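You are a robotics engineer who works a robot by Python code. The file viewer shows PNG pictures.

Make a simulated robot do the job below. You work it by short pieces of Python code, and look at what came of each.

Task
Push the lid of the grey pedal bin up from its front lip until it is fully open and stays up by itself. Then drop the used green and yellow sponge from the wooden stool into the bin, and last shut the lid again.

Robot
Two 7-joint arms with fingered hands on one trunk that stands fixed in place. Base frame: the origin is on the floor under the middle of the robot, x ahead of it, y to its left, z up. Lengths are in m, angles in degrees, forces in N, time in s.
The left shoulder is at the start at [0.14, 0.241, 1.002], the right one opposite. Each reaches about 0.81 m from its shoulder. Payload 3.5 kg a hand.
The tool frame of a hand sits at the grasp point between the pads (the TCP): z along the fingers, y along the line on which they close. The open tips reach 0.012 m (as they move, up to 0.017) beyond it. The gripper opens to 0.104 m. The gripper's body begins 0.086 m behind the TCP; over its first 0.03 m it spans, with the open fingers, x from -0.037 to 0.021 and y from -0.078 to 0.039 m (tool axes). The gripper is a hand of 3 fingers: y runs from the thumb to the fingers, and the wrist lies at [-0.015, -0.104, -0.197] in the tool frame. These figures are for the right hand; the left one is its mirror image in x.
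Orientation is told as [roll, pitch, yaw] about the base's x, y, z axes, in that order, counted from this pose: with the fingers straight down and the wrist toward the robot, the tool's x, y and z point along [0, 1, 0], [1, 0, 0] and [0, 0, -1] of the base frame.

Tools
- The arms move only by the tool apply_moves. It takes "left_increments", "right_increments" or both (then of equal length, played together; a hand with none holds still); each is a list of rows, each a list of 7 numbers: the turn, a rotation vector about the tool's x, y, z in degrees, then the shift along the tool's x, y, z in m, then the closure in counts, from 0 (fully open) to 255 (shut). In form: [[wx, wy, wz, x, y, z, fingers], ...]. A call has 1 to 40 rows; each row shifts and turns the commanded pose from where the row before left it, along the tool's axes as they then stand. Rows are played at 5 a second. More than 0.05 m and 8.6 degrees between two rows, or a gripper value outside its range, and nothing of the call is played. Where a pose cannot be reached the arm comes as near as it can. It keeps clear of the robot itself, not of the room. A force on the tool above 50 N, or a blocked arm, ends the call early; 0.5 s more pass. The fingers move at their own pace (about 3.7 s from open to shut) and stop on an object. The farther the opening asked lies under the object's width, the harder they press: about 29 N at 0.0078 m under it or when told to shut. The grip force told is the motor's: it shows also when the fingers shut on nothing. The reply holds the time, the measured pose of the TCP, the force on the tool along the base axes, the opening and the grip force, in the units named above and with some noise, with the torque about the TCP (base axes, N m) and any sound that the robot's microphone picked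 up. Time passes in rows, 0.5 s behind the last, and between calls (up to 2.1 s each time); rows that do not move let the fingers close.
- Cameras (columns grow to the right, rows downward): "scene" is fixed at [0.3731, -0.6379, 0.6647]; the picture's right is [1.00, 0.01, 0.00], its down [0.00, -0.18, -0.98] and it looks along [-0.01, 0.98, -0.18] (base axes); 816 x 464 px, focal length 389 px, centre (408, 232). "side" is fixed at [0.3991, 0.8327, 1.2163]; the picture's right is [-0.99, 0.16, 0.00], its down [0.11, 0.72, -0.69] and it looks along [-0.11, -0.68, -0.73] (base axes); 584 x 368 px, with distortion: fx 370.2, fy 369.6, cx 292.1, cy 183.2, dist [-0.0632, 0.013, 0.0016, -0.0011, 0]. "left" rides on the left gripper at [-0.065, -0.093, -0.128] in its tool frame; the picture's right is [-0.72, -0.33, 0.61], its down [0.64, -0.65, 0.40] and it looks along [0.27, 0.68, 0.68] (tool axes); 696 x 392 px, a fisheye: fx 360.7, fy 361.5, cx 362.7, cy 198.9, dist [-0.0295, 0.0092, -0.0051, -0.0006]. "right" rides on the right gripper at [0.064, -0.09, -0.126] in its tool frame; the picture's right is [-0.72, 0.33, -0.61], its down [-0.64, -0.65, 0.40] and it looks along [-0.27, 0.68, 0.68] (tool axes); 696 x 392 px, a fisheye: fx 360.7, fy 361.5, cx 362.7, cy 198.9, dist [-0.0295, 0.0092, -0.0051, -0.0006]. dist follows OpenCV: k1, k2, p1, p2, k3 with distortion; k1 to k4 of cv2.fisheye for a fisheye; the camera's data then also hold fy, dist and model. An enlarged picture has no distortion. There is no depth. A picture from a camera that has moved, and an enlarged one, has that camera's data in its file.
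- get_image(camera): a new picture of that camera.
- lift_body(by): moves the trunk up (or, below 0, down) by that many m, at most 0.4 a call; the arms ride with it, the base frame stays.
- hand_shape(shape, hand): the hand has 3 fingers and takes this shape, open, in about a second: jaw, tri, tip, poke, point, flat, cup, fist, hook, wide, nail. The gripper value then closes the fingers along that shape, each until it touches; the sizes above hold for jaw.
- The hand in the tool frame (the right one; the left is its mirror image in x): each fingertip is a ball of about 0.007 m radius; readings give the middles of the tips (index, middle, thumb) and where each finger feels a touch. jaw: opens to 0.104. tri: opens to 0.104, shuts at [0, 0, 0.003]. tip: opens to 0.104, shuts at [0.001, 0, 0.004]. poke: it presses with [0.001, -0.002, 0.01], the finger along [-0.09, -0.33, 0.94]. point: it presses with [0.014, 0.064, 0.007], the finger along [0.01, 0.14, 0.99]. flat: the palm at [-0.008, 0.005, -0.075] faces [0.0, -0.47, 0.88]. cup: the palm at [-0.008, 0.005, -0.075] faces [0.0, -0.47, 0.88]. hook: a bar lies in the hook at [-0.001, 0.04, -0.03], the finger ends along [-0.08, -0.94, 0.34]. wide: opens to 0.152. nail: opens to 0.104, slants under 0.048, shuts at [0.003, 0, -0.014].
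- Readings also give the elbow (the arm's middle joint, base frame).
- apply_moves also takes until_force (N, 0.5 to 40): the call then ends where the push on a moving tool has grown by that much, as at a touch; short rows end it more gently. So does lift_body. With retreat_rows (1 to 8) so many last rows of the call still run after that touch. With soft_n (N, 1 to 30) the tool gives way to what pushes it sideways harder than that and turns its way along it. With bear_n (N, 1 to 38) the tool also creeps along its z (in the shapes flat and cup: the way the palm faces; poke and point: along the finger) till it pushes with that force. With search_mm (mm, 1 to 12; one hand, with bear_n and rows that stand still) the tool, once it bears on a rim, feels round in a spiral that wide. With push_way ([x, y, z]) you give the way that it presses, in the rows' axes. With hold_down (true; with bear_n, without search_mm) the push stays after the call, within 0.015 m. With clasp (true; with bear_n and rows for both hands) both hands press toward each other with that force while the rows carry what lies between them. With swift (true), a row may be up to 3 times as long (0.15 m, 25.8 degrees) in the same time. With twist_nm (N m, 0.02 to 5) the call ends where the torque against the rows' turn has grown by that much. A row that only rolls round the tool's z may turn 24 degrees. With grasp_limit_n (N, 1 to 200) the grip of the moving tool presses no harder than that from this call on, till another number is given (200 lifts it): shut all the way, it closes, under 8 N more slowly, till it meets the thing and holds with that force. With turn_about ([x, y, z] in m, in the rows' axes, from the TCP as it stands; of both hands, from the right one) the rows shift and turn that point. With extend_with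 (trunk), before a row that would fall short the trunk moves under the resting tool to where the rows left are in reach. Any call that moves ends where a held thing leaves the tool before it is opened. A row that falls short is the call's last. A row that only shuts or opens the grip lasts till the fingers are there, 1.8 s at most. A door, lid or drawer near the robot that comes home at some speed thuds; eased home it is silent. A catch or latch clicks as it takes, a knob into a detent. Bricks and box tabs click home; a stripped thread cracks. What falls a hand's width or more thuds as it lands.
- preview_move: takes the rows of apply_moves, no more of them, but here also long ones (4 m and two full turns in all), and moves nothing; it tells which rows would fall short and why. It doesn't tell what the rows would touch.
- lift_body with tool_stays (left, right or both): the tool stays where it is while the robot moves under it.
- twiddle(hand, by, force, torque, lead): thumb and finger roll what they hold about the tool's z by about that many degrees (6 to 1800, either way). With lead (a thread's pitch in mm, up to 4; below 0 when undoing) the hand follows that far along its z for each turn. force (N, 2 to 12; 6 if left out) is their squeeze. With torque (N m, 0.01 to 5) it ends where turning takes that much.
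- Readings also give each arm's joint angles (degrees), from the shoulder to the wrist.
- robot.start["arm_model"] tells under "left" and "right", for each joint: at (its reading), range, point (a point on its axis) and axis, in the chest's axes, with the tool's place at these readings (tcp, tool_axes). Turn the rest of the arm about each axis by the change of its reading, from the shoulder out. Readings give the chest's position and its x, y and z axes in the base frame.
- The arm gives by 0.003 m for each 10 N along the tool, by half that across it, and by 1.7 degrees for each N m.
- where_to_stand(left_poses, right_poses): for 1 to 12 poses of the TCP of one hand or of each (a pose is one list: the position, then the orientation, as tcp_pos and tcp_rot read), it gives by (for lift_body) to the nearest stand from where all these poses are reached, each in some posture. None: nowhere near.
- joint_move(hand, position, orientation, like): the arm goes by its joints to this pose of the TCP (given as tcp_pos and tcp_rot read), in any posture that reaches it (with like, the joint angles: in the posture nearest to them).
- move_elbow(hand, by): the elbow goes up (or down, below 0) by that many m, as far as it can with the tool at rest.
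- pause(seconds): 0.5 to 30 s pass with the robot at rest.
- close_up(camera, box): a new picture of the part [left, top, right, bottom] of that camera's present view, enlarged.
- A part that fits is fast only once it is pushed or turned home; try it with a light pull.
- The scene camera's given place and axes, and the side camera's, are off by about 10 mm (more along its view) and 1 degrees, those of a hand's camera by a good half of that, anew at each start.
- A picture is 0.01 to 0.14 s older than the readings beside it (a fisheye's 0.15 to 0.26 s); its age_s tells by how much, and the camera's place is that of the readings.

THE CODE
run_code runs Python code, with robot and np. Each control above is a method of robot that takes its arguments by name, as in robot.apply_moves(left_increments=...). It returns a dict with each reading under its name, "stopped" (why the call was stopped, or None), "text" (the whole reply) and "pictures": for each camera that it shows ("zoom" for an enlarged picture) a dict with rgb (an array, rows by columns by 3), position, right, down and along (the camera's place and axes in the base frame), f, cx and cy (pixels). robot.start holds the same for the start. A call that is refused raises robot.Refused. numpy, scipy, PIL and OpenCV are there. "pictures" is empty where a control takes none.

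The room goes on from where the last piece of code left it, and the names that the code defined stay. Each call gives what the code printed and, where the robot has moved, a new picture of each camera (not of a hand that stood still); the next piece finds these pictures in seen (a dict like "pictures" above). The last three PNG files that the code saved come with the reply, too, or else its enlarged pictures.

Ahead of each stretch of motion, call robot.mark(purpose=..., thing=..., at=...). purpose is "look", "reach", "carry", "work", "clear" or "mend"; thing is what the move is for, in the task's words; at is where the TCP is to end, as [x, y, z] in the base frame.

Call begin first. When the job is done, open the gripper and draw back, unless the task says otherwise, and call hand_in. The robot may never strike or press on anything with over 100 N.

Request:
begin()

```text
The code runs in /workdir/runs/start0.
time_s: 0.0
left_tcp_pos: [0.3744, 0.4256, 0.8319]
left_tcp_rot: [0.0, 0.0, 0.0]
left_ft_force: [0.3, 0.5, -0.8]
left_torque: [0.02, -0.01, -0.03]
left_width: 0.1036
left_grip_force: 0.0
left_shape: jaw
left_fingertips: [[-0.0066, 0.0585, 0.0034], [0.0108, 0.0589, 0.0041], [0.0, -0.0594, 0.0023]]
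left_joint angles: [-21.1, 53.0, 68.4, 142.7, 76.2, -88.8, 17.2]
left_elbow: [0.0448, 0.4979, 0.8728]
right_tcp_pos: [0.5786, 0.0333, 0.8308]
right_tcp_rot: [0.0, 0.0, 0.0]
right_ft_force: [0.8, 0.6, 0.3]
right_torque: [0.07, 0.04, 0.02]
right_width: 0.1035
right_grip_force: 0.1
right_shape: jaw
right_fingertips: [[0.0058, 0.0582, 0.0033], [-0.0105, 0.0593, 0.0039], [-0.0001, -0.059, 0.0022]]
right_joint angles: [110.1, 9.0, -85.6, 98.2, -126.0, 93.1, -93.2]
right_elbow: [0.445, -0.2592, 1.0073]
trunk travel left (down, up): [-0.103, 0.651]
chest position: [0.1212, -0.0004, 1.008]
chest axes: [[0.9418, 0.0, -0.3363], [0.0, 1.0, 0.0], [0.3363, 0.0, 0.9418]]
at 0 s; pictures: scene, right, left, side
```

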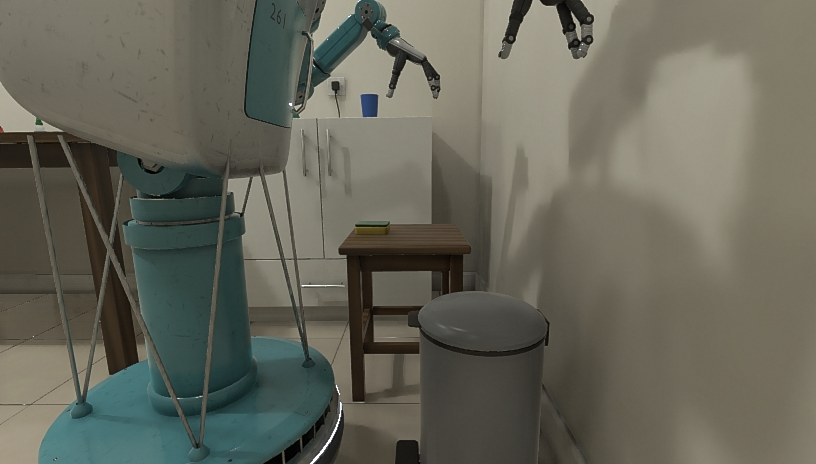

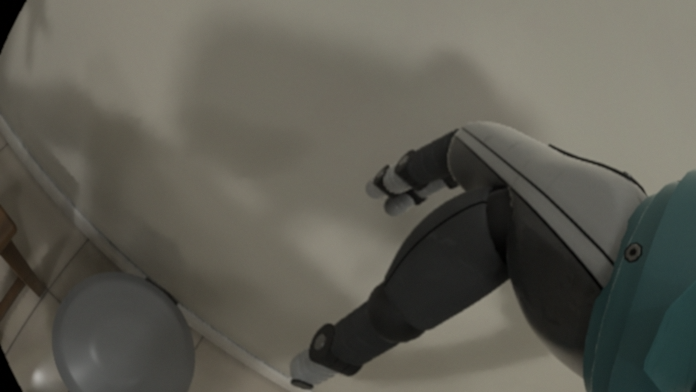

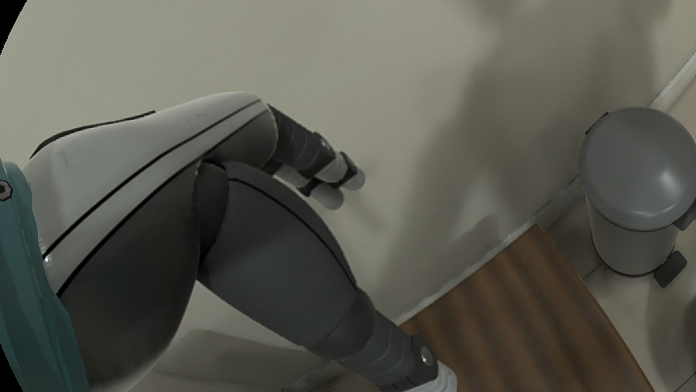

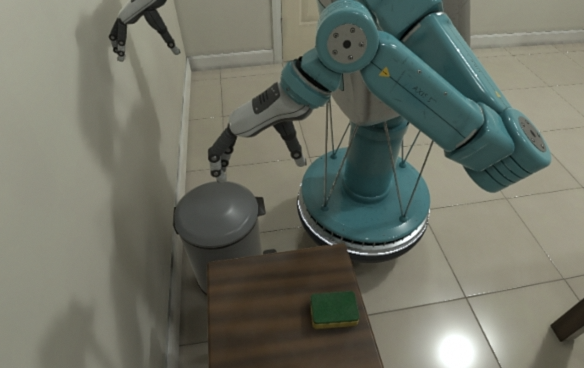

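```python
from PIL import Image
import json
print(robot.start.keys())
print(robot.start['arm_model'])
for k,v in robot.start['pictures'].items():
    print(k,{a:b for a,b in v.items() if a!='rgb'})
z1=robot.close_up(camera='scene',box=[390,270,570,380])
z2=robot.close_up(camera='side',box=[160,165,290,265])
z3=robot.close_up(camera='left',box=[556,90,696,300])
for i,z in enumerate([z1,z2,z3]):
    p=z['pictures']['zoom'];print({a:b for a,b in p.items() if a!='rgb'},p['rgb'].shape)
    Image.fromarray(p['rgb']).save(f'z{i}.png')
```

```text
dict_keys(['stopped', 'text', 'time_s', 'left_tcp_pos', 'left_tcp_rot', 'left_ft_force', 'left_torque', 'left_width', 'left_grip_force', 'left_shape', 'left_fingertips', 'left_joint angles', 'left_elbow', 'right_tcp_pos', 'right_tcp_rot', 'right_ft_force', 'right_torque', 'right_width', 'right_grip_force', 'right_shape', 'right_fingertips', 'right_joint angles', 'right_elbow', 'trunk travel left (down, up)', 'chest position', 'chest axes', 'pictures', 'arm_model'])
{'left': {'at': [-21.15, 52.99, 68.41, 142.73, 76.22, -88.76, 17.24], 'range': [[-66.0, 170.0], [-23.0, 147.0], [-147.0, 147.0], [2.0, 144.0], [-164.0, 164.0], [-115.0, 115.0], [-172.0, 172.0]], 'point': [[0.02, 0.1735, 0.0], [0.02, 0.2405, 0.0], [0.0004, 0.3128, -0.0508], [-0.0279, 0.4974, -0.1533], [0.0306, 0.4977, -0.0802], [0.1334, 0.4416, 0.0685], [0.1793, 0.4416, 0.0383]], 'axis': [[0.0, -1.0, 0.0], [0.9327, 0.0, -0.3608], [0.2172, -0.7985, 0.5615], [0.7612, -0.2215, -0.6095], [-0.5429, 0.2964, -0.7858], [-0.1632, -0.9551, -0.2475], [-0.8354, 0.0003, 0.5497]], 'slides': [False, False, False, False, False, False, False], 'tcp': [0.2981, 0.4264, -0.0821], 'tool_axes': [[0.0002, 1.0, -0.0001], [0.9417, -0.0002, 0.3363], [0.3363, -0.0002, -0.9417]]}, 'right': {'at': [110.11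, 8.96, -85.59, 98.19, -125.98, 93.07, -93.2], 'range': [[-66.0, 170.0], [-23.0, 147.0], [-147.0, 147.0], [2.0, 144.0], [-164.0, 164.0], [-115.0, 115.0], [-172.0, 172.0]], 'point': [[0.02, -0.1735, 0.0], [0.02, -0.2405, 0.0], [0.1039, -0.2546, 0.0307], [0.3032, -0.2592, 0.106], [0.3288, -0.1708, 0.123], [0.3262, 0.018, 0.1374], [0.3721, 0.018, 0.1071]], 'axis': [[0.0, -1.0, 0.0], [0.3438, 0.0, -0.9391], [0.9276, -0.1558, 0.3396], [-0.354, -0.076, 0.9322], [-0.0139, 0.997, 0.076], [-0.5488, 0.0559, -0.8341], [0.8354, -0.0002, -0.5497]], 'slides': [False, False, False, False, False, False, False], 'tcp': [0.4909, 0.033, -0.0133], 'tool_axes': [[0.0001, 1.0, -0.0001], [0.9417, -0.0001, 0.3363], [0.3363, -0.0001, -0.9417]]}}
scene {'position': array([ 0.3731, -0.6379,  0.6647]), 'right': array([0.9999, 0.0112, 0.    ]), 'down': array([ 0.0021, -0.183 , -0.9831]), 'along': array([-0.011 ,  0.983 , -0.1831]), 'f': 389.2, 'cx': 408.0, 'cy': 232.0, 'age_s': 0.026}
right {'position': array([0.4893, 0.0959, 0.9578]), 'right': array([ 0.3263, -0.7189,  0.6137]), 'down': array([-0.6524, -0.6411, -0.4042]), 'along': array([ 0.6841, -0.2685, -0.6782]), 'f': 360.7, 'cx': 362.7, 'cy': 198.9, 'fy': 361.5, 'dist': array([-0.0295,  0.0092, -0.0051, -0.0006]), 'model': 'fisheye', 'age_s': 0.209}
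left {'position': array([0.2818, 0.3634, 0.9588]), 'right': array([-0.3252, -0.7201, -0.613 ]), 'down': array([-0.6527,  0.64  , -0.4055]), 'along': array([ 0.6843,  0.2683, -0.6781]), 'f': 360.7, 'cx': 362.7, 'cy': 198.9, 'fy': 361.5, 'dist': array([-0.0295,  0.0092, -0.0051, -0.0006]), 'model': 'fisheye', 'age_s': 0.25}
side {'position': array([0.3991, 0.8327, 1.2163]), 'right': array([-0.9878,  0.1557,  0.    ]), 'down': array([ 0.113 ,  0.7172, -0.6877]), 'along': array([-0.1071, -0.6793, -0.726 ]), 'f': 370.2, 'cx': 292.1, 'cy': 183.2, 'fy': 369.6, 'dist': array([-0.0632,  0.013 ,  0.0016, -0.0011,  0.    ]), 'model': 'radial', 'age_s': 0.032}
{'position': array([ 0.3731, -0.6379,  0.6647]), 'right': array([0.9999, 0.0112, 0.    ]), 'down': array([ 0.0021, -0.183 , -0.9831]), 'along': array([-0.011 ,  0.983 , -0.1831]), 'f': 1641.9, 'cx': 104.3, 'cy': -160.3, 'age_s': 0.026} (464, 816, 3)
{'position': array([0.3991, 0.8327, 1.2163]), 'right': array([-0.9878,  0.1557,  0.    ]), 'down': array([ 0.113 ,  0.7172, -0.6877]), 'along': array([-0.1071, -0.6793, -0.726 ]), 'f': 1363.7, 'cx': 541.1, 'cy': 67.8, 'age_s': 0.032} (372, 584, 3)
{'position': array([0.2818, 0.3634, 0.9588]), 'right': array([-0.3252, -0.7201, -0.613 ]), 'down': array([-0.6527,  0.64  , -0.4055]), 'along': array([ 0.6843,  0.2683, -0.6781]), 'f': 754.8, 'cx': -434.3, 'cy': 362.4, 'age_s': 0.25} (696, 696, 3)
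at 0 s; pictures: z0.png, z1.png, z2.png
```

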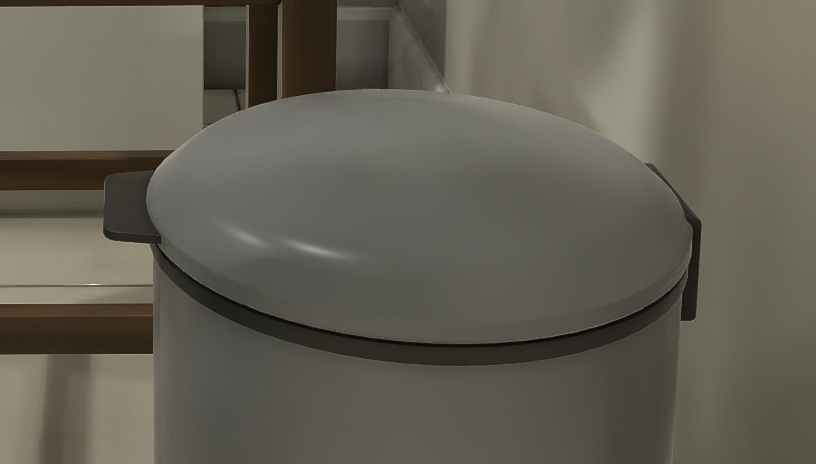

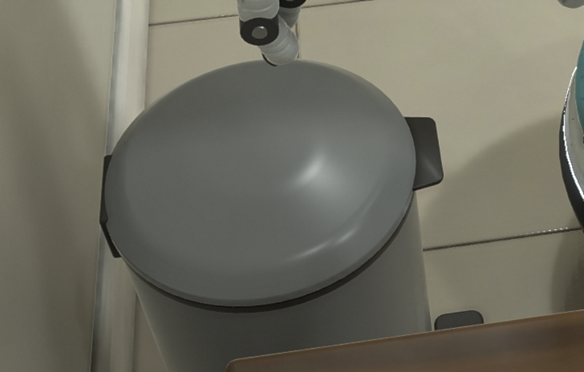

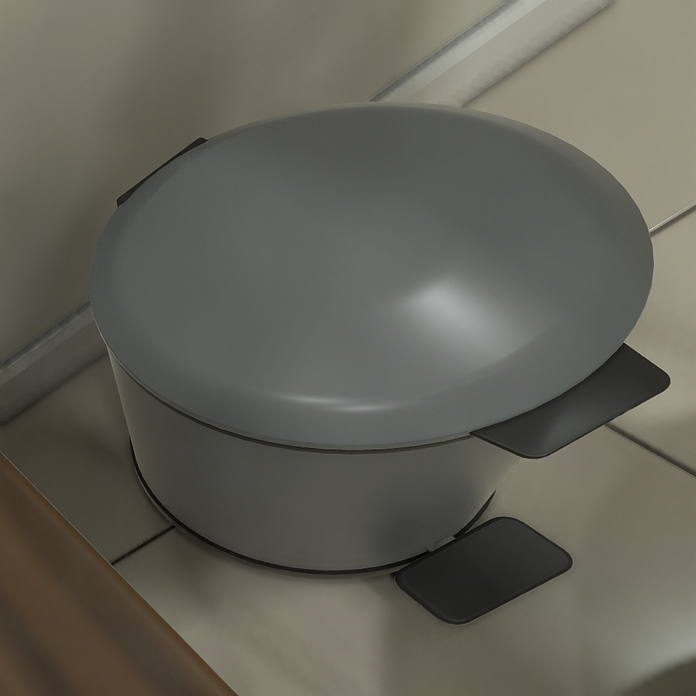

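```python
import cv2
from scipy.spatial.transform import Rotation as Rot
np.set_printoptions(precision=4,suppress=True)
def ray(p,u,v):
    f=p['f'];fy=p.get('fy',f)
    if p.get('model')=='fisheye':
        K=np.array([[f,0,p['cx']],[0,fy,p['cy']],[0,0,1.]])
        x,y=cv2.fisheye.undistortPoints(np.array([[[u,v]]],float),K,np.array(p['dist'],float))[0,0]
    elif p.get('model')=='radial':
        K=np.array([[f,0,p['cx']],[0,fy,p['cy']],[0,0,1.]])
        x,y=cv2.undistortPoints(np.array([[[u,v]]],float),K,np.array(p['dist'],float))[0,0]
    else:
        x=(u-p['cx'])/f;y=(v-p['cy'])/fy
    d=np.array(p['along'])+x*np.array(p['right'])+y*np.array(p['down'])
    return np.array(p['position']),d/np.linalg.norm(d)
def proj(p,X):
    X=np.atleast_2d(X)-p['position']
    c=np.stack([X@p['right'],X@p['down'],X@p['along']],1)
    f=p['f'];fy=p.get('fy',f)
    K=np.array([[f,0,p['cx']],[0,fy,p['cy']],[0,0,1.]])
    if p.get('model')=='fisheye':
        return cv2.fisheye.projectPoints(c[None],np.zeros(3),np.zeros(3),K,np.array(p['dist'],float))[0][0]
    if p.get('model')=='radial':
        return cv2.projectPoints(c,np.zeros(3),np.zeros(3),K,np.array(p['dist'],float))[0][:,0]
    return np.stack([c[:,0]/c[:,2]*f+p['cx'],c[:,1]/c[:,2]*fy+p['cy']],1)
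def tri(*obs):
    A=np.zeros((3,3));b=np.zeros(3);R=[]
    for p,u,v in obs:
        o,d=ray(p,u,v);M=np.eye(3)-np.outer(d,d);A+=M;b+=M@o;R.append((o,M))
    X=np.linalg.solve(A,b)
    return X,[round(float(np.linalg.norm(M@(X-o))),4) for o,M in R]
def onz(p,u,v,z):
    o,d=ray(p,u,v);return o+d*(z-o[2])/d[2]
S,D,L=[z['pictures']['zoom'] for z in (z1,z2,z3)]
print('lip -y',tri((S,103,234),(D,435,117),(L,675,380)))
print('lip +y',tri((S,105,175),(D,444,181),(L,535,461)))
print('lip root -y',tri((S,160,236),(D,403,117),(L,624,343)))
print('lip root +y',tri((D,414,190),(L,470,432)))
print('hinge -y',tri((S,701,221),(D,105,156),(L,203,138)))
print('hinge +y',tri((S,651,163),(D,100,220),(L,117,199)))
z4=robot.close_up(camera='scene',box=[330,200,480,280])
z5=robot.close_up(camera='side',box=[290,275,380,345])
z6=robot.close_up(camera='right',box=[40,255,210,392])
for i,z in enumerate([z4,z5,z6]):
    p=z['pictures']['zoom']
    Image.fromarray(p['rgb']).save(f'z{i}.png')
```

```text
lip -y (array([0.3629, 0.0655, 0.3498]), [0.0019, 0.006, 0.0078])
lip +y (array([0.3627, 0.1342, 0.35  ]), [0.0024, 0.0061, 0.0082])
lip root -y (array([0.3886, 0.0612, 0.3504]), [0.0023, 0.007, 0.0091])
lip root +y (array([0.3885, 0.1295, 0.3325]), [0.0057, 0.0057])
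hinge -y (array([0.6338, 0.0661, 0.3537]), [0.0049, 0.0076, 0.0111])
hinge +y (array([0.6338, 0.1343, 0.3552]), [0.0036, 0.0069, 0.0092])
at 0 s; pictures: z0.png, z1.png, z2.png
```

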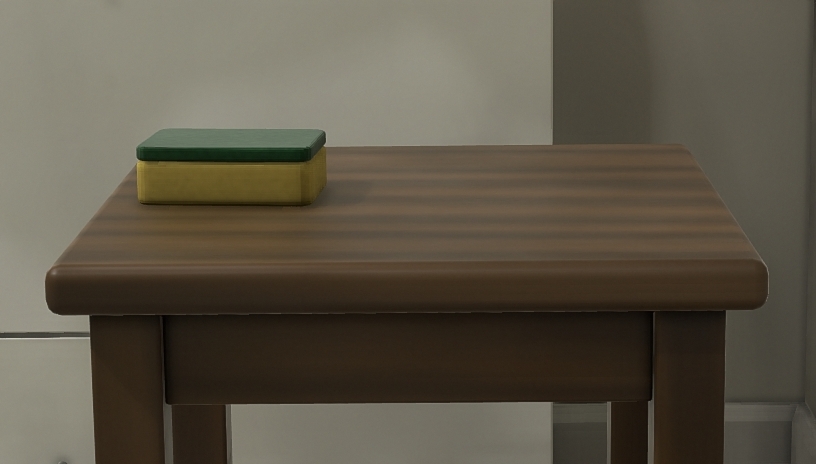

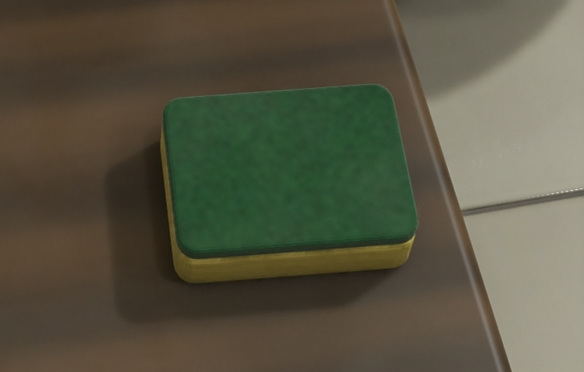

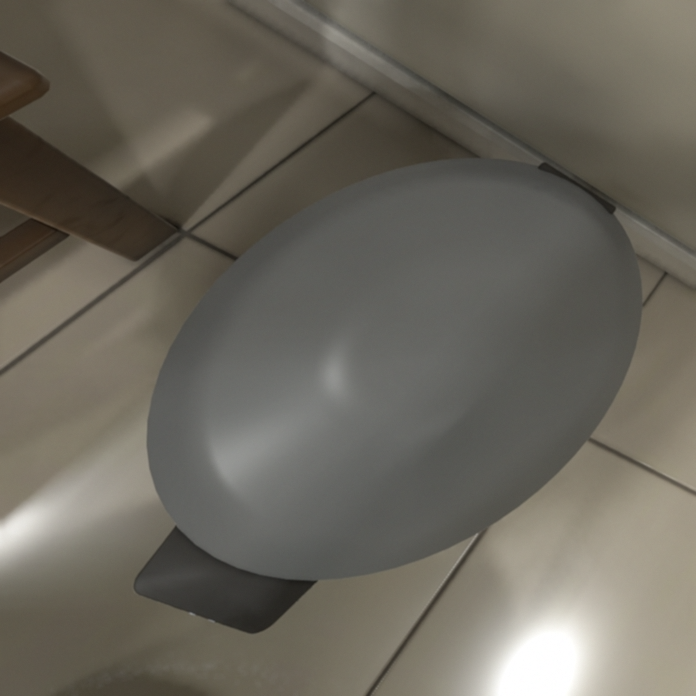

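```python
S2,D2,R1=[z['pictures']['zoom'] for z in (z4,z5,z6)]
print('lip -y',tri((S,103,234),(D,435,117),(L,675,380),(R1,260,636)))
print('lip +y',tri((S,105,175),(D,444,181),(L,535,461),(R1,131,589)))
print('hinge -y',tri((S,701,221),(D,105,156),(L,203,138),(R1,616,206)))
print('hinge +y',tri((S,651,163),(D,100,220),(L,117,199),(R1,545,163)))
za=robot.close_up(camera='scene',box=[370,20,610,110])['pictures']['zoom']
zb=robot.close_up(camera='side',box=[95,15,200,75])['pictures']['zoom']
zc=robot.close_up(camera='side',box=[195,125,320,200])['pictures']['zoom']
def Rtool(rpy):
    R0=np.array([[0,1,0],[1,0,0],[0,0,-1.]]).T
    return Rot.from_euler('xyz',rpy,degrees=True).as_matrix()@R0
def tips(r,h):
    return np.array(r[h+'_tcp_pos'])+np.array(r[h+'_fingertips'])@Rtool(r[h+'_tcp_rot']).T
T=np.vstack([tips(robot.start,'left'),tips(robot.start,'right')]);print(T)
for i,p in enumerate([za,zb,zc]):
    im=p['rgb'].copy()
    uv=proj(p,T);print(uv)
    for u,v in uv: cv2.circle(im,(int(u),int(v)),2,(255,0,0),-1)
    Image.fromarray(im).resize((im.shape[1]*2,im.shape[0]*2),Image.LANCZOS).save(f'z{i}.png')
```

```text
lip -y (array([0.3638, 0.0657, 0.3495]), [0.0014, 0.0052, 0.0086, 0.0027])
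lip +y (array([0.3637, 0.133 , 0.349 ]), [0.0028, 0.0051, 0.009, 0.0033])
hinge -y (array([0.6336, 0.0664, 0.3538]), [0.0048, 0.0077, 0.0111, 0.0006])
hinge +y (array([0.6334, 0.1332, 0.3549]), [0.0043, 0.0076, 0.0084, 0.0023])
[[0.4329 0.419  0.8285]
 [0.4333 0.4364 0.8278]
 [0.315  0.4256 0.8296]
 [0.6368 0.0391 0.8275]
 [0.6379 0.0228 0.8269]
 [0.5196 0.0332 0.8286]]
[[223.2181 323.7465]
 [222.4063 328.3391]
 [ 69.036  323.9133]
 [696.5051 196.1265]
 [713.119  188.4956]
 [453.6955 191.1579]]
[[ 733.5291  846.8129]
 [ 734.705   891.6195]
 [1146.0872  815.5469]
 [ 192.0385  259.5316]
 [ 195.7034  241.9427]
 [ 487.5696  228.5433]]
[[ 152.7199  202.5281]
 [ 153.7488  241.7378]
 [ 513.7449  175.1676]
 [-321.1326 -311.3953]
 [-317.9255 -326.7872]
 [ -62.5166 -338.5128]]
at 0 s; pictures: z0.png, z1.png, z2.png
```

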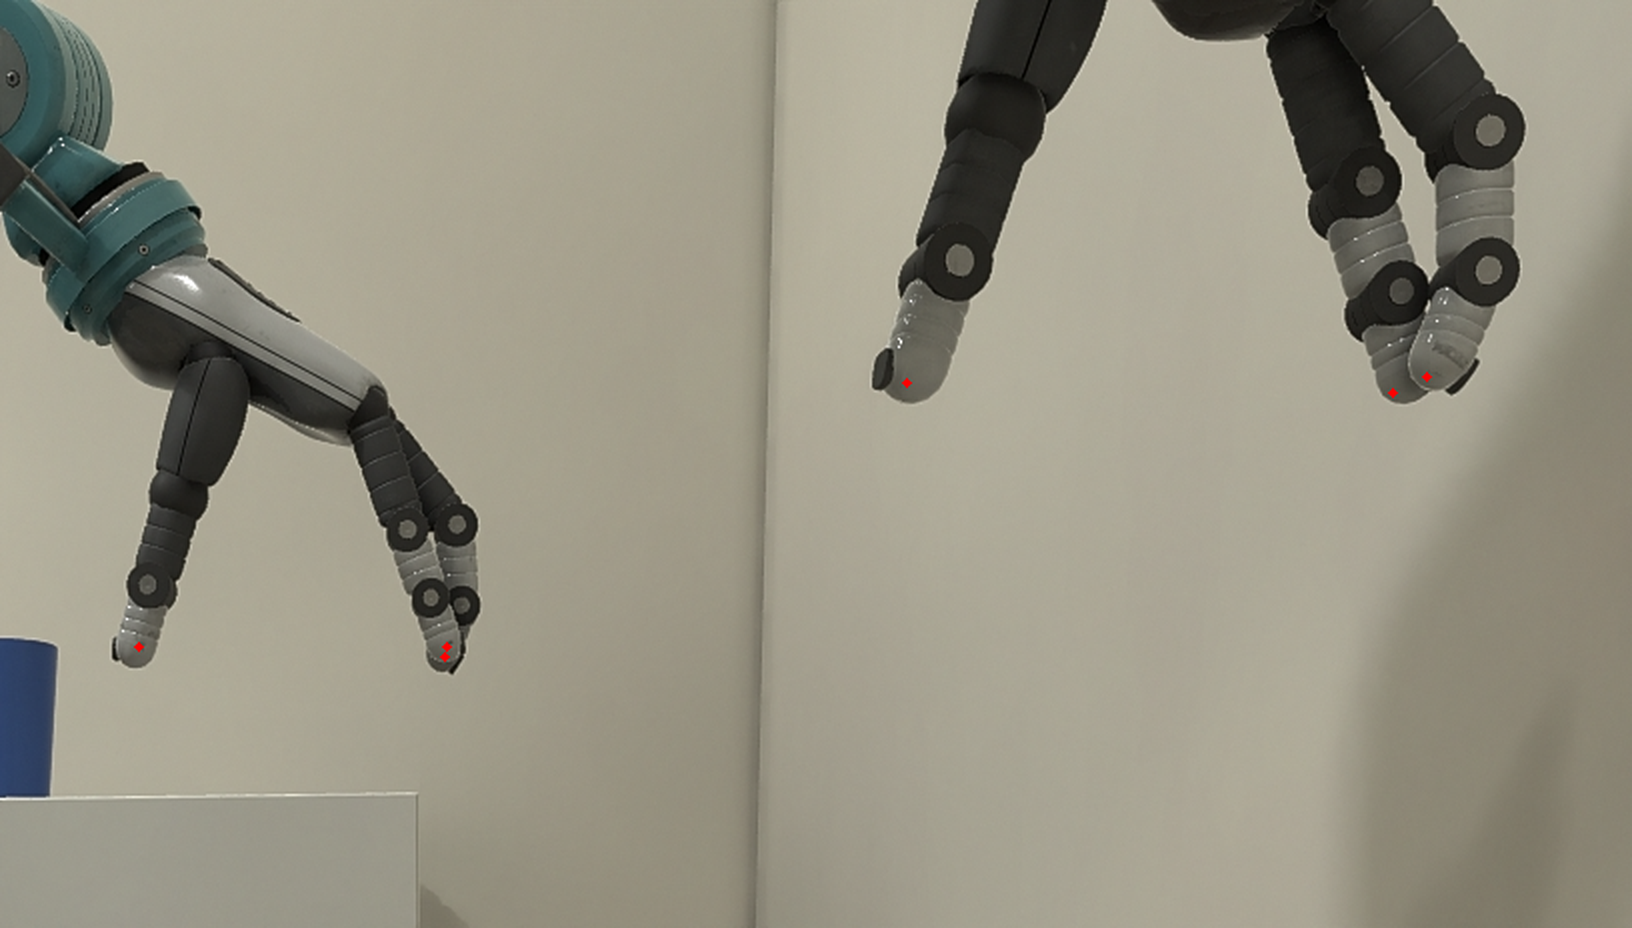

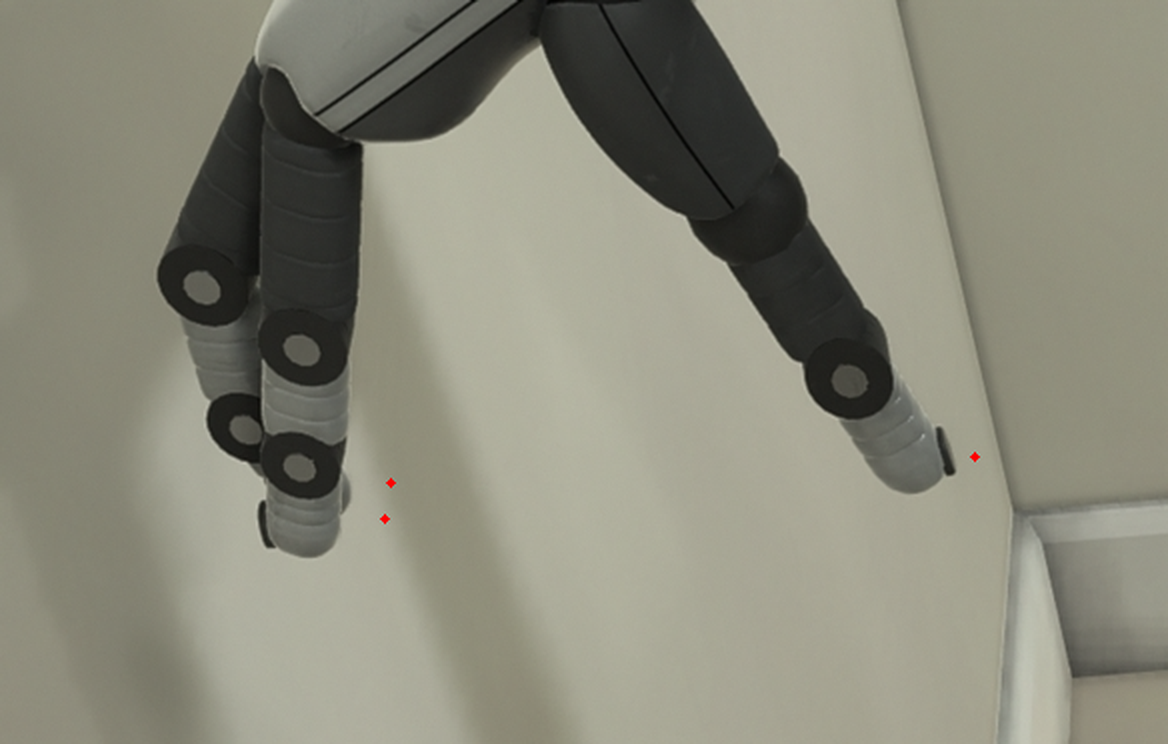

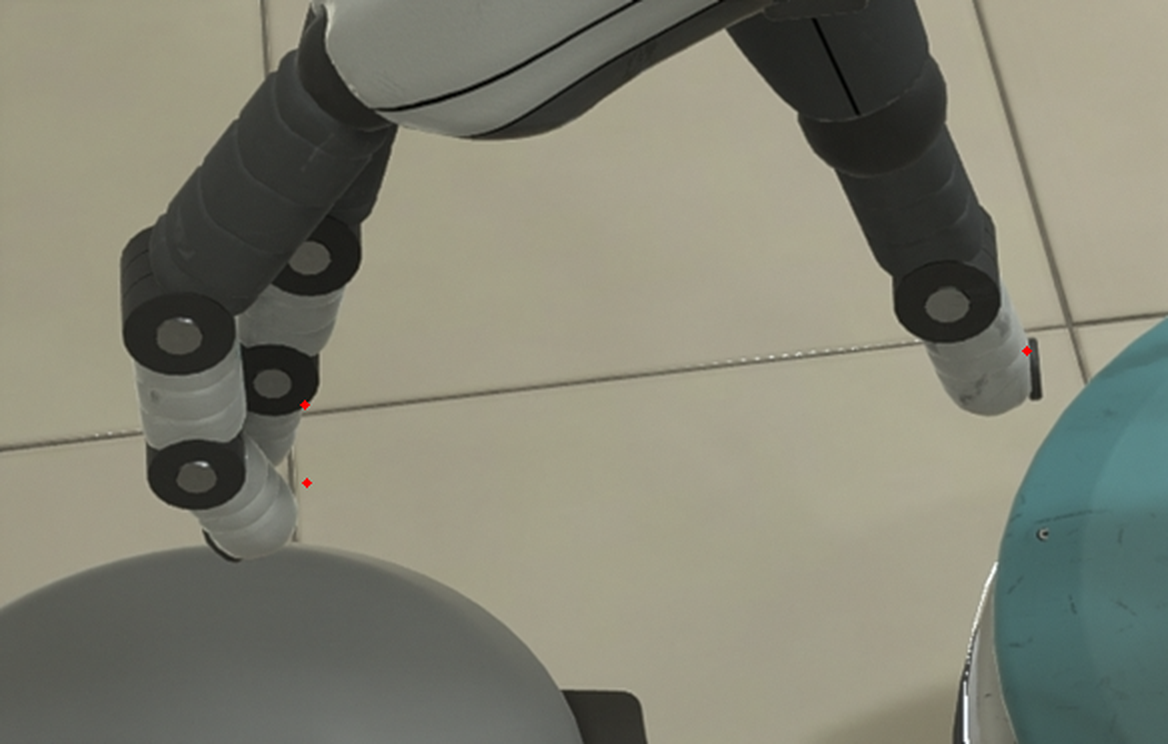

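```python
from scipy.optimize import least_squares
P0=robot.start['pictures']
cams=['scene','side','left','right']
def corr(p,c,x):
    i=cams.index(c);d=x[6*i:6*i+6];Rm=Rot.from_rotvec(d[3:]).as_matrix()
    q=dict(p);q['position']=p['position']+d[:3]
    for k in('right','down','along'):q[k]=Rm@p[k]
    return q
known=[('scene',za,68,325,T[2]),('scene',za,221,328,T[1]),('scene',za,456,187.5,T[5]),('scene',za,701,189,T[3]),('scene',za,718,181.5,T[4]),
('side',zb,152.5,262,T[3]),('side',zb,455,230,T[5]),('side',zc,127.5,259,T[1]),('side',zc,494,187,T[2])]
unk={'lip-':[('scene',S,103,234),('side',D,435,117),('left',L,675,380),('right',R1,260,636)],
'lip+':[('scene',S,105,175),('side',D,444,181),('left',L,535,461),('right',R1,131,589)],
'h-':[('scene',S,701,221),('side',D,105,156),('left',L,203,138),('right',R1,616,206)],
'h+':[('scene',S,651,163),('side',D,100,220),('left',L,117,199),('right',R1,545,163)],
'sp--':[('scene',S2,135,147),('side',D2,389,83)],
'sp+-':[('scene',S2,311,148),('side',D2,163,99)],
'sp++':[('scene',S2,326,130),('side',D2,177,252)],
'sp-+':[('scene',S2,161,128),('side',D2,420,232)],
'stool+-':[('scene',S2,765,261),('side',P0['side'],208,261),('left',P0['left'],538,223),('right',R1,50,80)],
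'stool--':[('scene',S2,48,265),('side',P0['side'],345,244)],
}
names=list(unk)
X0=[tri(*[(p,u,v) for c,p,u,v in unk[n]])[0] for n in names]
def res(x):
    r=[]
    for i,c in enumerate(cams):
        s=1 if i<2 else .6
        r+=list(x[6*i:6*i+3]/(.008*s))+list(x[6*i+3:6*i+6]/(np.radians(.7)*s))
    def e(c,p,u,v,X):
        o,d=ray(corr(p,c,x),u,v);w=X-o
        return list((w-d*(w@d))/.0013)
    for c,p,u,v,X in known:r+=e(c,p,u,v,X)
    for j,n in enumerate(names):
        for c,p,u,v in unk[n]:r+=e(c,p,u,v,x[24+3*j:27+3*j])
    return np.array(r)
sol=least_squares(res,np.r_[np.zeros(24),np.ravel(X0)],loss='soft_l1')
xc=sol.x;print(xc[:24].reshape(4,6),sol.cost)
cov=np.linalg.inv(sol.jac.T@sol.jac)
for j,n in enumerate(names):print(n,xc[24+3*j:27+3*j],np.sqrt(np.diag(cov))[24+3*j:27+3*j])
sd=corr(P0['side'],'side',xc);sc=corr(P0['scene'],'scene',xc)
print('wall base',onz(sd,180,300,0),onz(sd,190,100,0),onz(sd,178,360,0))
print('robot base',[onz(sd,u,v,.2) for u,v in [(300,190),(310,215),(360,246),(430,200)]])
```

```text
[[-0.004   0.004   0.0013 -0.0005  0.0123 -0.0024]
 [-0.0048 -0.0115 -0.0019  0.0049 -0.0012 -0.0089]
 [ 0.0024  0.0003  0.0036  0.0005 -0.0025  0.0019]
 [-0.0057  0.0008  0.0112  0.0012  0.0013  0.0014]] 10.246261794305823
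lip- [0.3588 0.0668 0.3534] [0.0026 0.0029 0.0027]
lip+ [0.359  0.1341 0.3534] [0.0026 0.0029 0.0026]
h- [0.6282 0.0667 0.3569] [0.0025 0.0029 0.0026]
h+ [0.6279 0.1336 0.3584] [0.0024 0.0028 0.0026]
sp-- [0.2028 0.4777 0.4827] [0.0023 0.0032 0.0021]
sp+- [0.2966 0.4693 0.4826] [0.0022 0.0031 0.002 ]
sp++ [0.3024 0.5318 0.4821] [0.0022 0.0032 0.0021]
sp-+ [0.2085 0.5402 0.4831] [0.0023 0.0034 0.0021]
stool+- [0.5163 0.3299 0.4489] [0.0021 0.0028 0.0023]
stool-- [0.1814 0.3377 0.4497] [0.0025 0.0032 0.0023]
wall base [0.686  0.1862 0.    ] [ 0.6789 -1.0487  0.    ] [0.6861 0.3909 0.    ]
robot base [array([ 0.2151, -0.0782,  0.2   ]), array([0.2017, 0.043 , 0.2   ]), array([0.0665, 0.1957, 0.2   ]), array([-0.2428,  0.048 ,  0.2   ])]
at 0 s; pictures: none, as the robot has not moved
```

```python
R0=Rtool([0,0,0])
def rpy(R): return Rot.from_matrix(R@R0.T).as_euler('xyz',degrees=True)
def frame(head,down,roll):
    # tool z at heading/down; roll 0: tool y up (palm down); roll 90: palm faces left
    h,d=np.radians([head,down]);z=np.array([np.cos(h)*np.cos(d),np.sin(h)*np.cos(d),-np.sin(d)])
    y=np.array([np.cos(h)*np.sin(d),np.sin(h)*np.sin(d),np.cos(d)])
    y=Rot.from_rotvec(z*np.radians(roll)).apply(y)
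    return np.stack([np.cross(y,z),y,z],1)
tipP=np.array([0.014,0.063,0.0]);wristT=np.array([-0.015,-0.104,-0.197]);fd=np.array([0.01,0.14,0.99])
for head,down,roll in [(60,10,135),(60,15,110),(75,15,120),(75,10,150),(45,10,150),(75,20,90),(90,15,120)]:
    R=frame(head,down,roll)
    ps=[np.array(t)-R@tipP for t in ([.369,.09,.33],[.44,.09,.52],[.65,.09,.60])]
    w=robot.where_to_stand(right_poses=[list(p)+list(rpy(R)) for p in ps])
    print(head,down,roll,rpy(R),'f',R@fd,'wrist',ps[0]+R@wristT,w['text'])
for yaw in (85,-95):
    print(robot.where_to_stand(left_poses=[[.253,.505,.466,0,0,yaw],[.253,.505,.56,0,0,yaw],[.49,.1,.38,0,0,yaw]])['text'])
w1=robot.close_up(camera='scene',box=[500,290,640,464])['pictures']['zoom']
w2=robot.close_up(camera='side',box=[130,180,230,330])['pictures']['zoom']
w3=robot.close_up(camera='left',box=[390,190,620,340])['pictures']['zoom']
for i,p in enumerate([w1,w2,w3]): Image.fromarray(p['rgb']).save(f'z{i}.png')
```

```text
60 10 135 [ 75.9981  44.136  -39.8511] f [ 0.5714  0.7775 -0.2624] wrist [0.1604 0.006  0.4603] by: None
60 15 110 [ 74.0847  19.291  -35.3815] f [ 0.59    0.752  -0.2934] wrist [0.1332 0.0153 0.4098] by: None
75 15 120 [ 72.8079  28.8791 -23.4988] f [ 0.3653  0.8757 -0.3155] wrist [ 0.17   -0.038   0.4374] by: None
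75 10 150 [ 70.5746  58.5251 -31.7396] f [ 0.3231  0.9019 -0.2864] wrist [ 0.2197 -0.0475  0.4924] by: None
45 10 150 [ 70.5746  58.5251 -61.7396] f [ 0.7307  0.6195 -0.2864] wrist [0.171  0.0456 0.4924] by: None
75 20 90 [ 70.   0. -15.] f [ 0.3769  0.8657 -0.3292] wrist [ 0.1572 -0.0552  0.3701] by: None
90 15 120 [72.8079 28.8791 -8.4988] f [ 0.1262  0.9404 -0.3155] wrist [ 0.2099 -0.0852  0.4374] by: -0.1
by: None
by: -0.1
at 0 s; pictures: scene, side, z0.png, z1.png, z2.png
```

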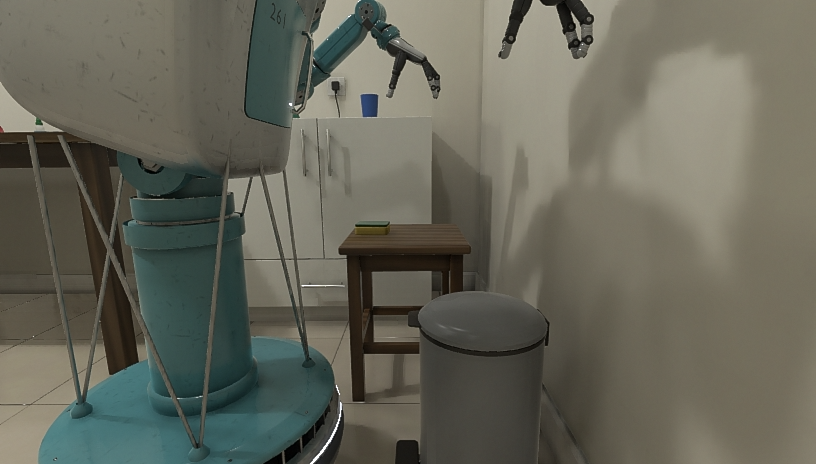

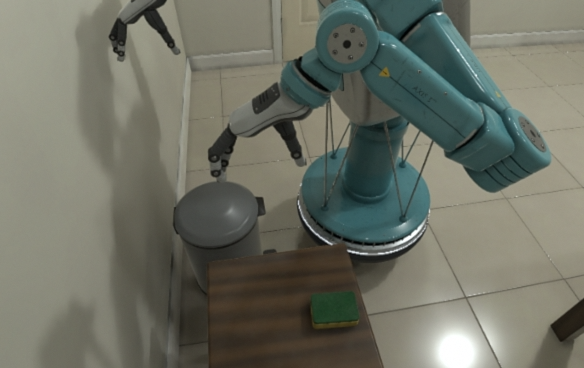

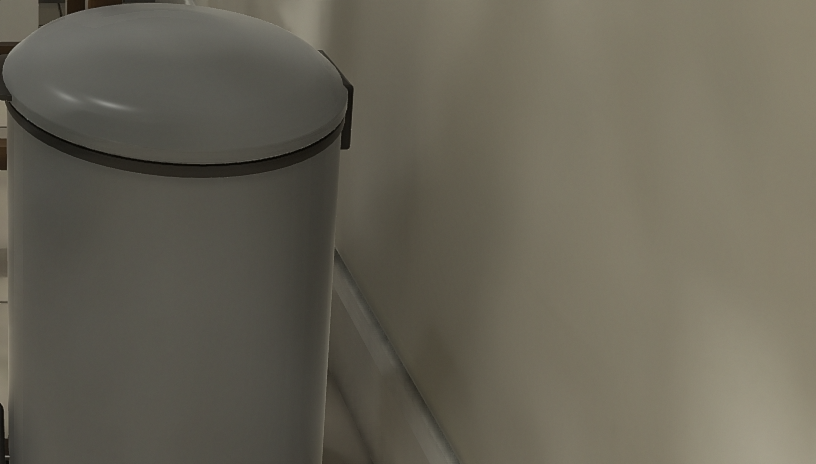

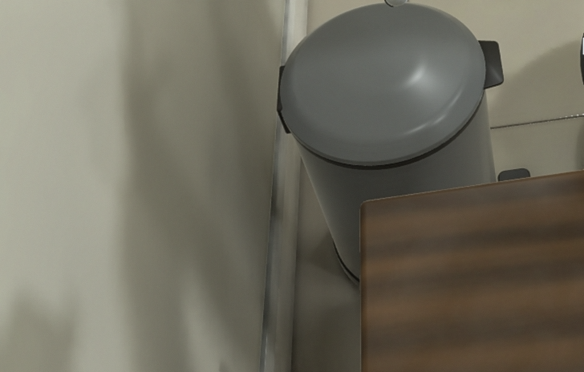

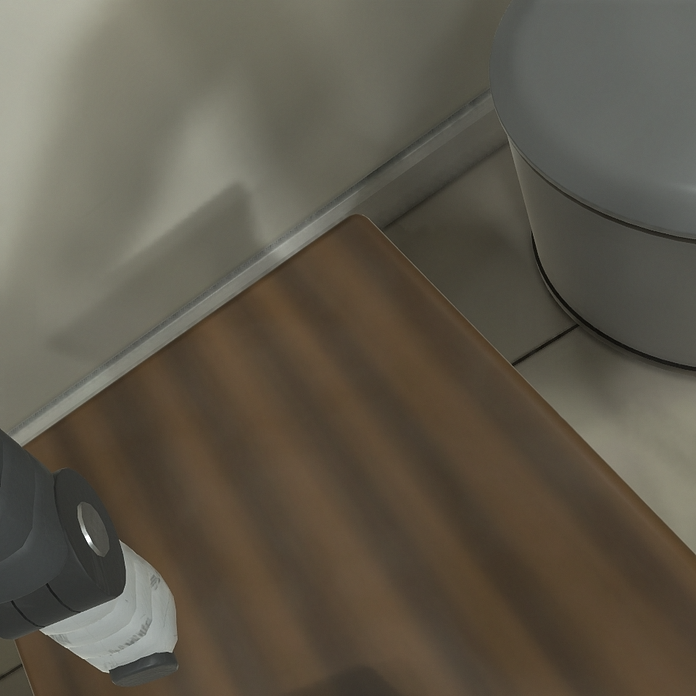

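```python
W1,W2,W3=corr(w1,'scene',xc),corr(w2,'side',xc),corr(w3,'left',xc)
for z in (0.06,.08,.1):
    print(z,[onz(p,u,v,z)[0].round(4) for p,u,v in [(W1,337,249),(W1,460,462),(W2,261,370),(W2,286,0),(W3,490,91),(W3,10,430)]])
print('floor',[onz(p,u,v,0)[0].round(4) for p,u,v in [(W2,292,370),(W2,308,10),(W3,506,144),(W3,384,229)]])
import time
t=time.time()
for head in (60,75,90):
  for down in (10,25):
    for roll in (90,120,150,180):
        R=frame(head,down,roll)
        ps=[np.array(t)-R@tipP for t in ([.369,.09,.33],[.44,.09,.52],[.65,.09,.60])]
        w=[robot.where_to_stand(right_poses=[list(p)+list(rpy(R))])['text'] for p in ps]
        print(head,down,roll,'f',R@fd,'wrist',ps[0]+R@wristT,w)
print(time.time()-t)
```

```text
0.06 [np.float64(0.7229), np.float64(0.7212), np.float64(0.7076), np.float64(0.7068), np.float64(0.7162), np.float64(0.7273)]
0.08 [np.float64(0.7113), np.float64(0.7095), np.float64(0.7021), np.float64(0.7013), np.float64(0.7067), np.float64(0.7174)]
0.1 [np.float64(0.6996), np.float64(0.6979), np.float64(0.6967), np.float64(0.6959), np.float64(0.6971), np.float64(0.7076)]
floor [np.float64(0.6828), np.float64(0.6818), np.float64(0.685), np.float64(0.6857)]
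60 10 90 f [ 0.6096  0.7758 -0.1621] wrist [0.1249 0.0011 0.3356] ['by: None', 'by: None', 'by: 0.0']
60 10 120 f [ 0.5915  0.772  -0.2323] wrist [0.1393 0.0103 0.4217] ['by: None', 'by: None', 'by: -0.1']
60 10 150 f [ 0.5455  0.7875 -0.2864] wrist [ 0.1892 -0.0041  0.4924] ['by: None', 'by: 0.0', 'by: 0.0']
60 10 180 f [ 0.484   0.8183 -0.3098] wrist [ 0.2614 -0.0384  0.5287] ['by: -0.1', 'by: 0.0', 'by: -0.1']
60 25 90 f [ 0.572   0.7107 -0.4093] wrist [0.129  0.0083 0.387 ] ['by: None', 'by: None', 'by: None']
60 25 120 f [ 0.545   0.6915 -0.474 ] wrist [0.1543 0.0363 0.4662] ['by: None', 'by: None', 'by: -0.1']
60 25 150 f [ 0.4922  0.6952 -0.5237] wrist [0.2132 0.0373 0.5312] ['by: None', 'by: 0.0', 'by: -0.1']
60 25 180 f [ 0.4277  0.7208 -0.5453] wrist [0.2899 0.011  0.5646] ['by: -0.1', 'by: 0.0', 'by: -0.1']
75 10 90 f [ 0.388   0.9072 -0.1621] wrist [ 0.1562 -0.059   0.3356] ['by: None', 'by: -0.1', 'by: -0.1']
75 10 120 f [ 0.3715  0.8988 -0.2323] wrist [ 0.1677 -0.0464  0.4217] ['by: None', 'by: 0.1', 'by: -0.1']
75 10 150 f [ 0.3231  0.9019 -0.2864] wrist [ 0.2197 -0.0475  0.4924] ['by: None', 'by: 0.0', 'by: -0.1']
75 10 180 f [ 0.2557  0.9157 -0.3098] wrist [ 0.2983 -0.0619  0.5287] ['by: -0.1', 'by: 0.0', 'by: -0.1']
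75 25 90 f [ 0.3685  0.8345 -0.4093] wrist [ 0.1583 -0.0511  0.387 ] ['by: None', 'by: -0.1', 'by: -0.1']
75 25 120 f [ 0.3475  0.809  -0.474 ] wrist [ 0.1755 -0.0174  0.4662] ['by: None', 'by: 0.0', 'by: 0.0']
75 25 150 f [ 0.2955  0.7989 -0.5237] wrist [ 0.2321 -0.0012  0.5312] ['by: -0.1', 'by: 0.0', 'by: -0.1']
75 25 180 f [ 0.2266  0.8069 -0.5453] wrist [ 0.313  -0.0068  0.5646] ['by: -0.1', 'by: 0.0', 'by: -0.1']
90 10 90 f [ 0.14    0.9767 -0.1621] wrist [ 0.202  -0.109   0.3356] ['by: None', 'by: -0.1', 'by: -0.1']
90 10 120 f [ 0.1262  0.9643 -0.2323] wrist [ 0.2099 -0.0939  0.4217] ['by: -0.1', 'by: 0.0', 'by: -0.1']
90 10 150 f [ 0.0787  0.9548 -0.2864] wrist [ 0.2604 -0.0814  0.4924] ['by: -0.1', 'by: 0.0', 'by: -0.1']
90 10 180 f [ 0.01    0.9506 -0.3098] wrist [ 0.34   -0.075   0.5287] ['by: -0.1', 'by: 0.0', 'by: -0.1']
90 25 90 f [ 0.14    0.9015 -0.4093] wrist [ 0.202  -0.1008  0.387 ] ['by: -0.1', 'by: 0.0', 'by: -0.1']
90 25 120 f [ 0.1262  0.8713 -0.474 ] wrist [ 0.2099 -0.0639  0.4662] ['by: None', 'by: -0.1', 'by: -0.1']
90 25 150 f [ 0.0787  0.8481 -0.5237] wrist [ 0.2604 -0.0335  0.5312] ['by: -0.1', 'by: 0.0', 'by: -0.1']
90 25 180 f [ 0.01    0.8381 -0.5453] wrist [ 0.34   -0.018   0.5646] ['by: -0.1', 'by: 0.0', 'by: -0.1']
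7.409789562225342
at 0 s; pictures: scene, side
```

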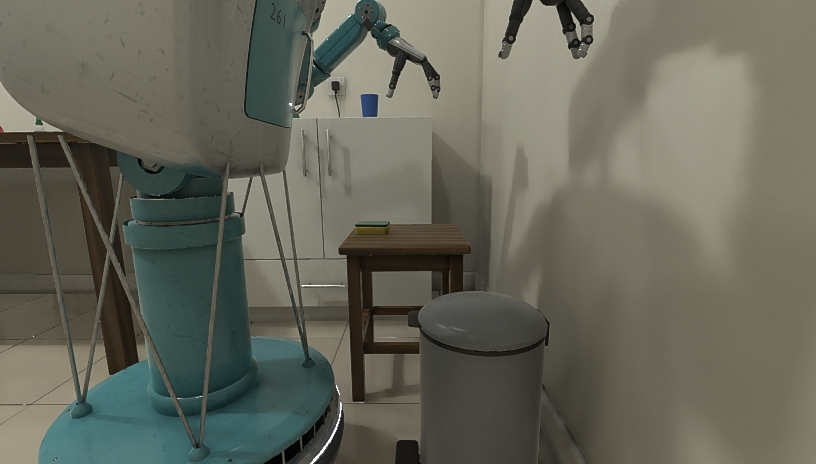

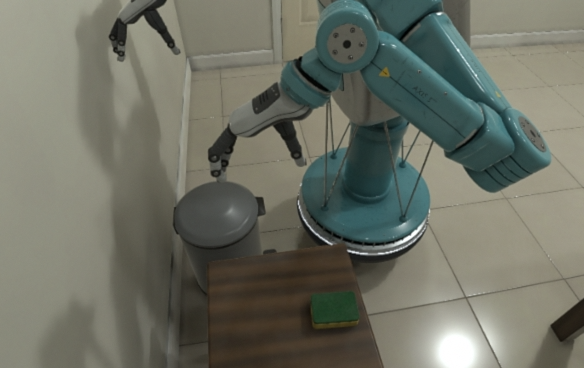

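```python
robot.mark(purpose='reach',thing='front lip of the pedal bin lid',at=[0.579,0.033,0.731])
r=robot.lift_body(by=-0.1)
print(r['text'])
```

```text
time_s: 1.8
left_tcp_pos: [0.3894, 0.428, 0.7056]
left_tcp_rot: [-0.2, 6.3, 0.0]
left_ft_force: [0.1, -0.4, 0.5]
left_torque: [0.02, 0.0, -0.05]
left_width: 0.1036
left_grip_force: 0.0
left_shape: jaw
left_fingertips: [[-0.0066, 0.0585, 0.0034], [0.0108, 0.0589, 0.0041], [0.0, -0.0594, 0.0023]]
left_joint angles: [-14.0, 49.3, 68.2, 143.8, 76.7, -94.1, 14.7]
left_elbow: [0.0771, 0.4877, 0.7654]
right_tcp_pos: [0.5789, 0.0318, 0.731]
right_tcp_rot: [0.1, -0.2, -0.1]
right_ft_force: [-0.1, 0.3, 0.3]
right_torque: [0.01, -0.01, -0.02]
right_width: 0.1035
right_grip_force: 0.0
right_shape: jaw
right_fingertips: [[0.0058, 0.0582, 0.0033], [-0.0105, 0.0593, 0.0039], [-0.0001, -0.059, 0.0022]]
right_joint angles: [123.6, 9.5, -90.0, 108.2, -121.3, 94.4, -82.5]
right_elbow: [0.4862, -0.2619, 0.9326]
trunk travel left (down, up): [-0.003, 0.751]
chest position: [0.1694, 0.0, 0.9104]
chest axes: [[0.8834, 0.0, -0.4686], [0.0, 1.0, 0.0], [0.4686, 0.0, 0.8834]]
the left hand was carried 0.015 m aside
at 2 s; pictures: scene, right, left, side
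```

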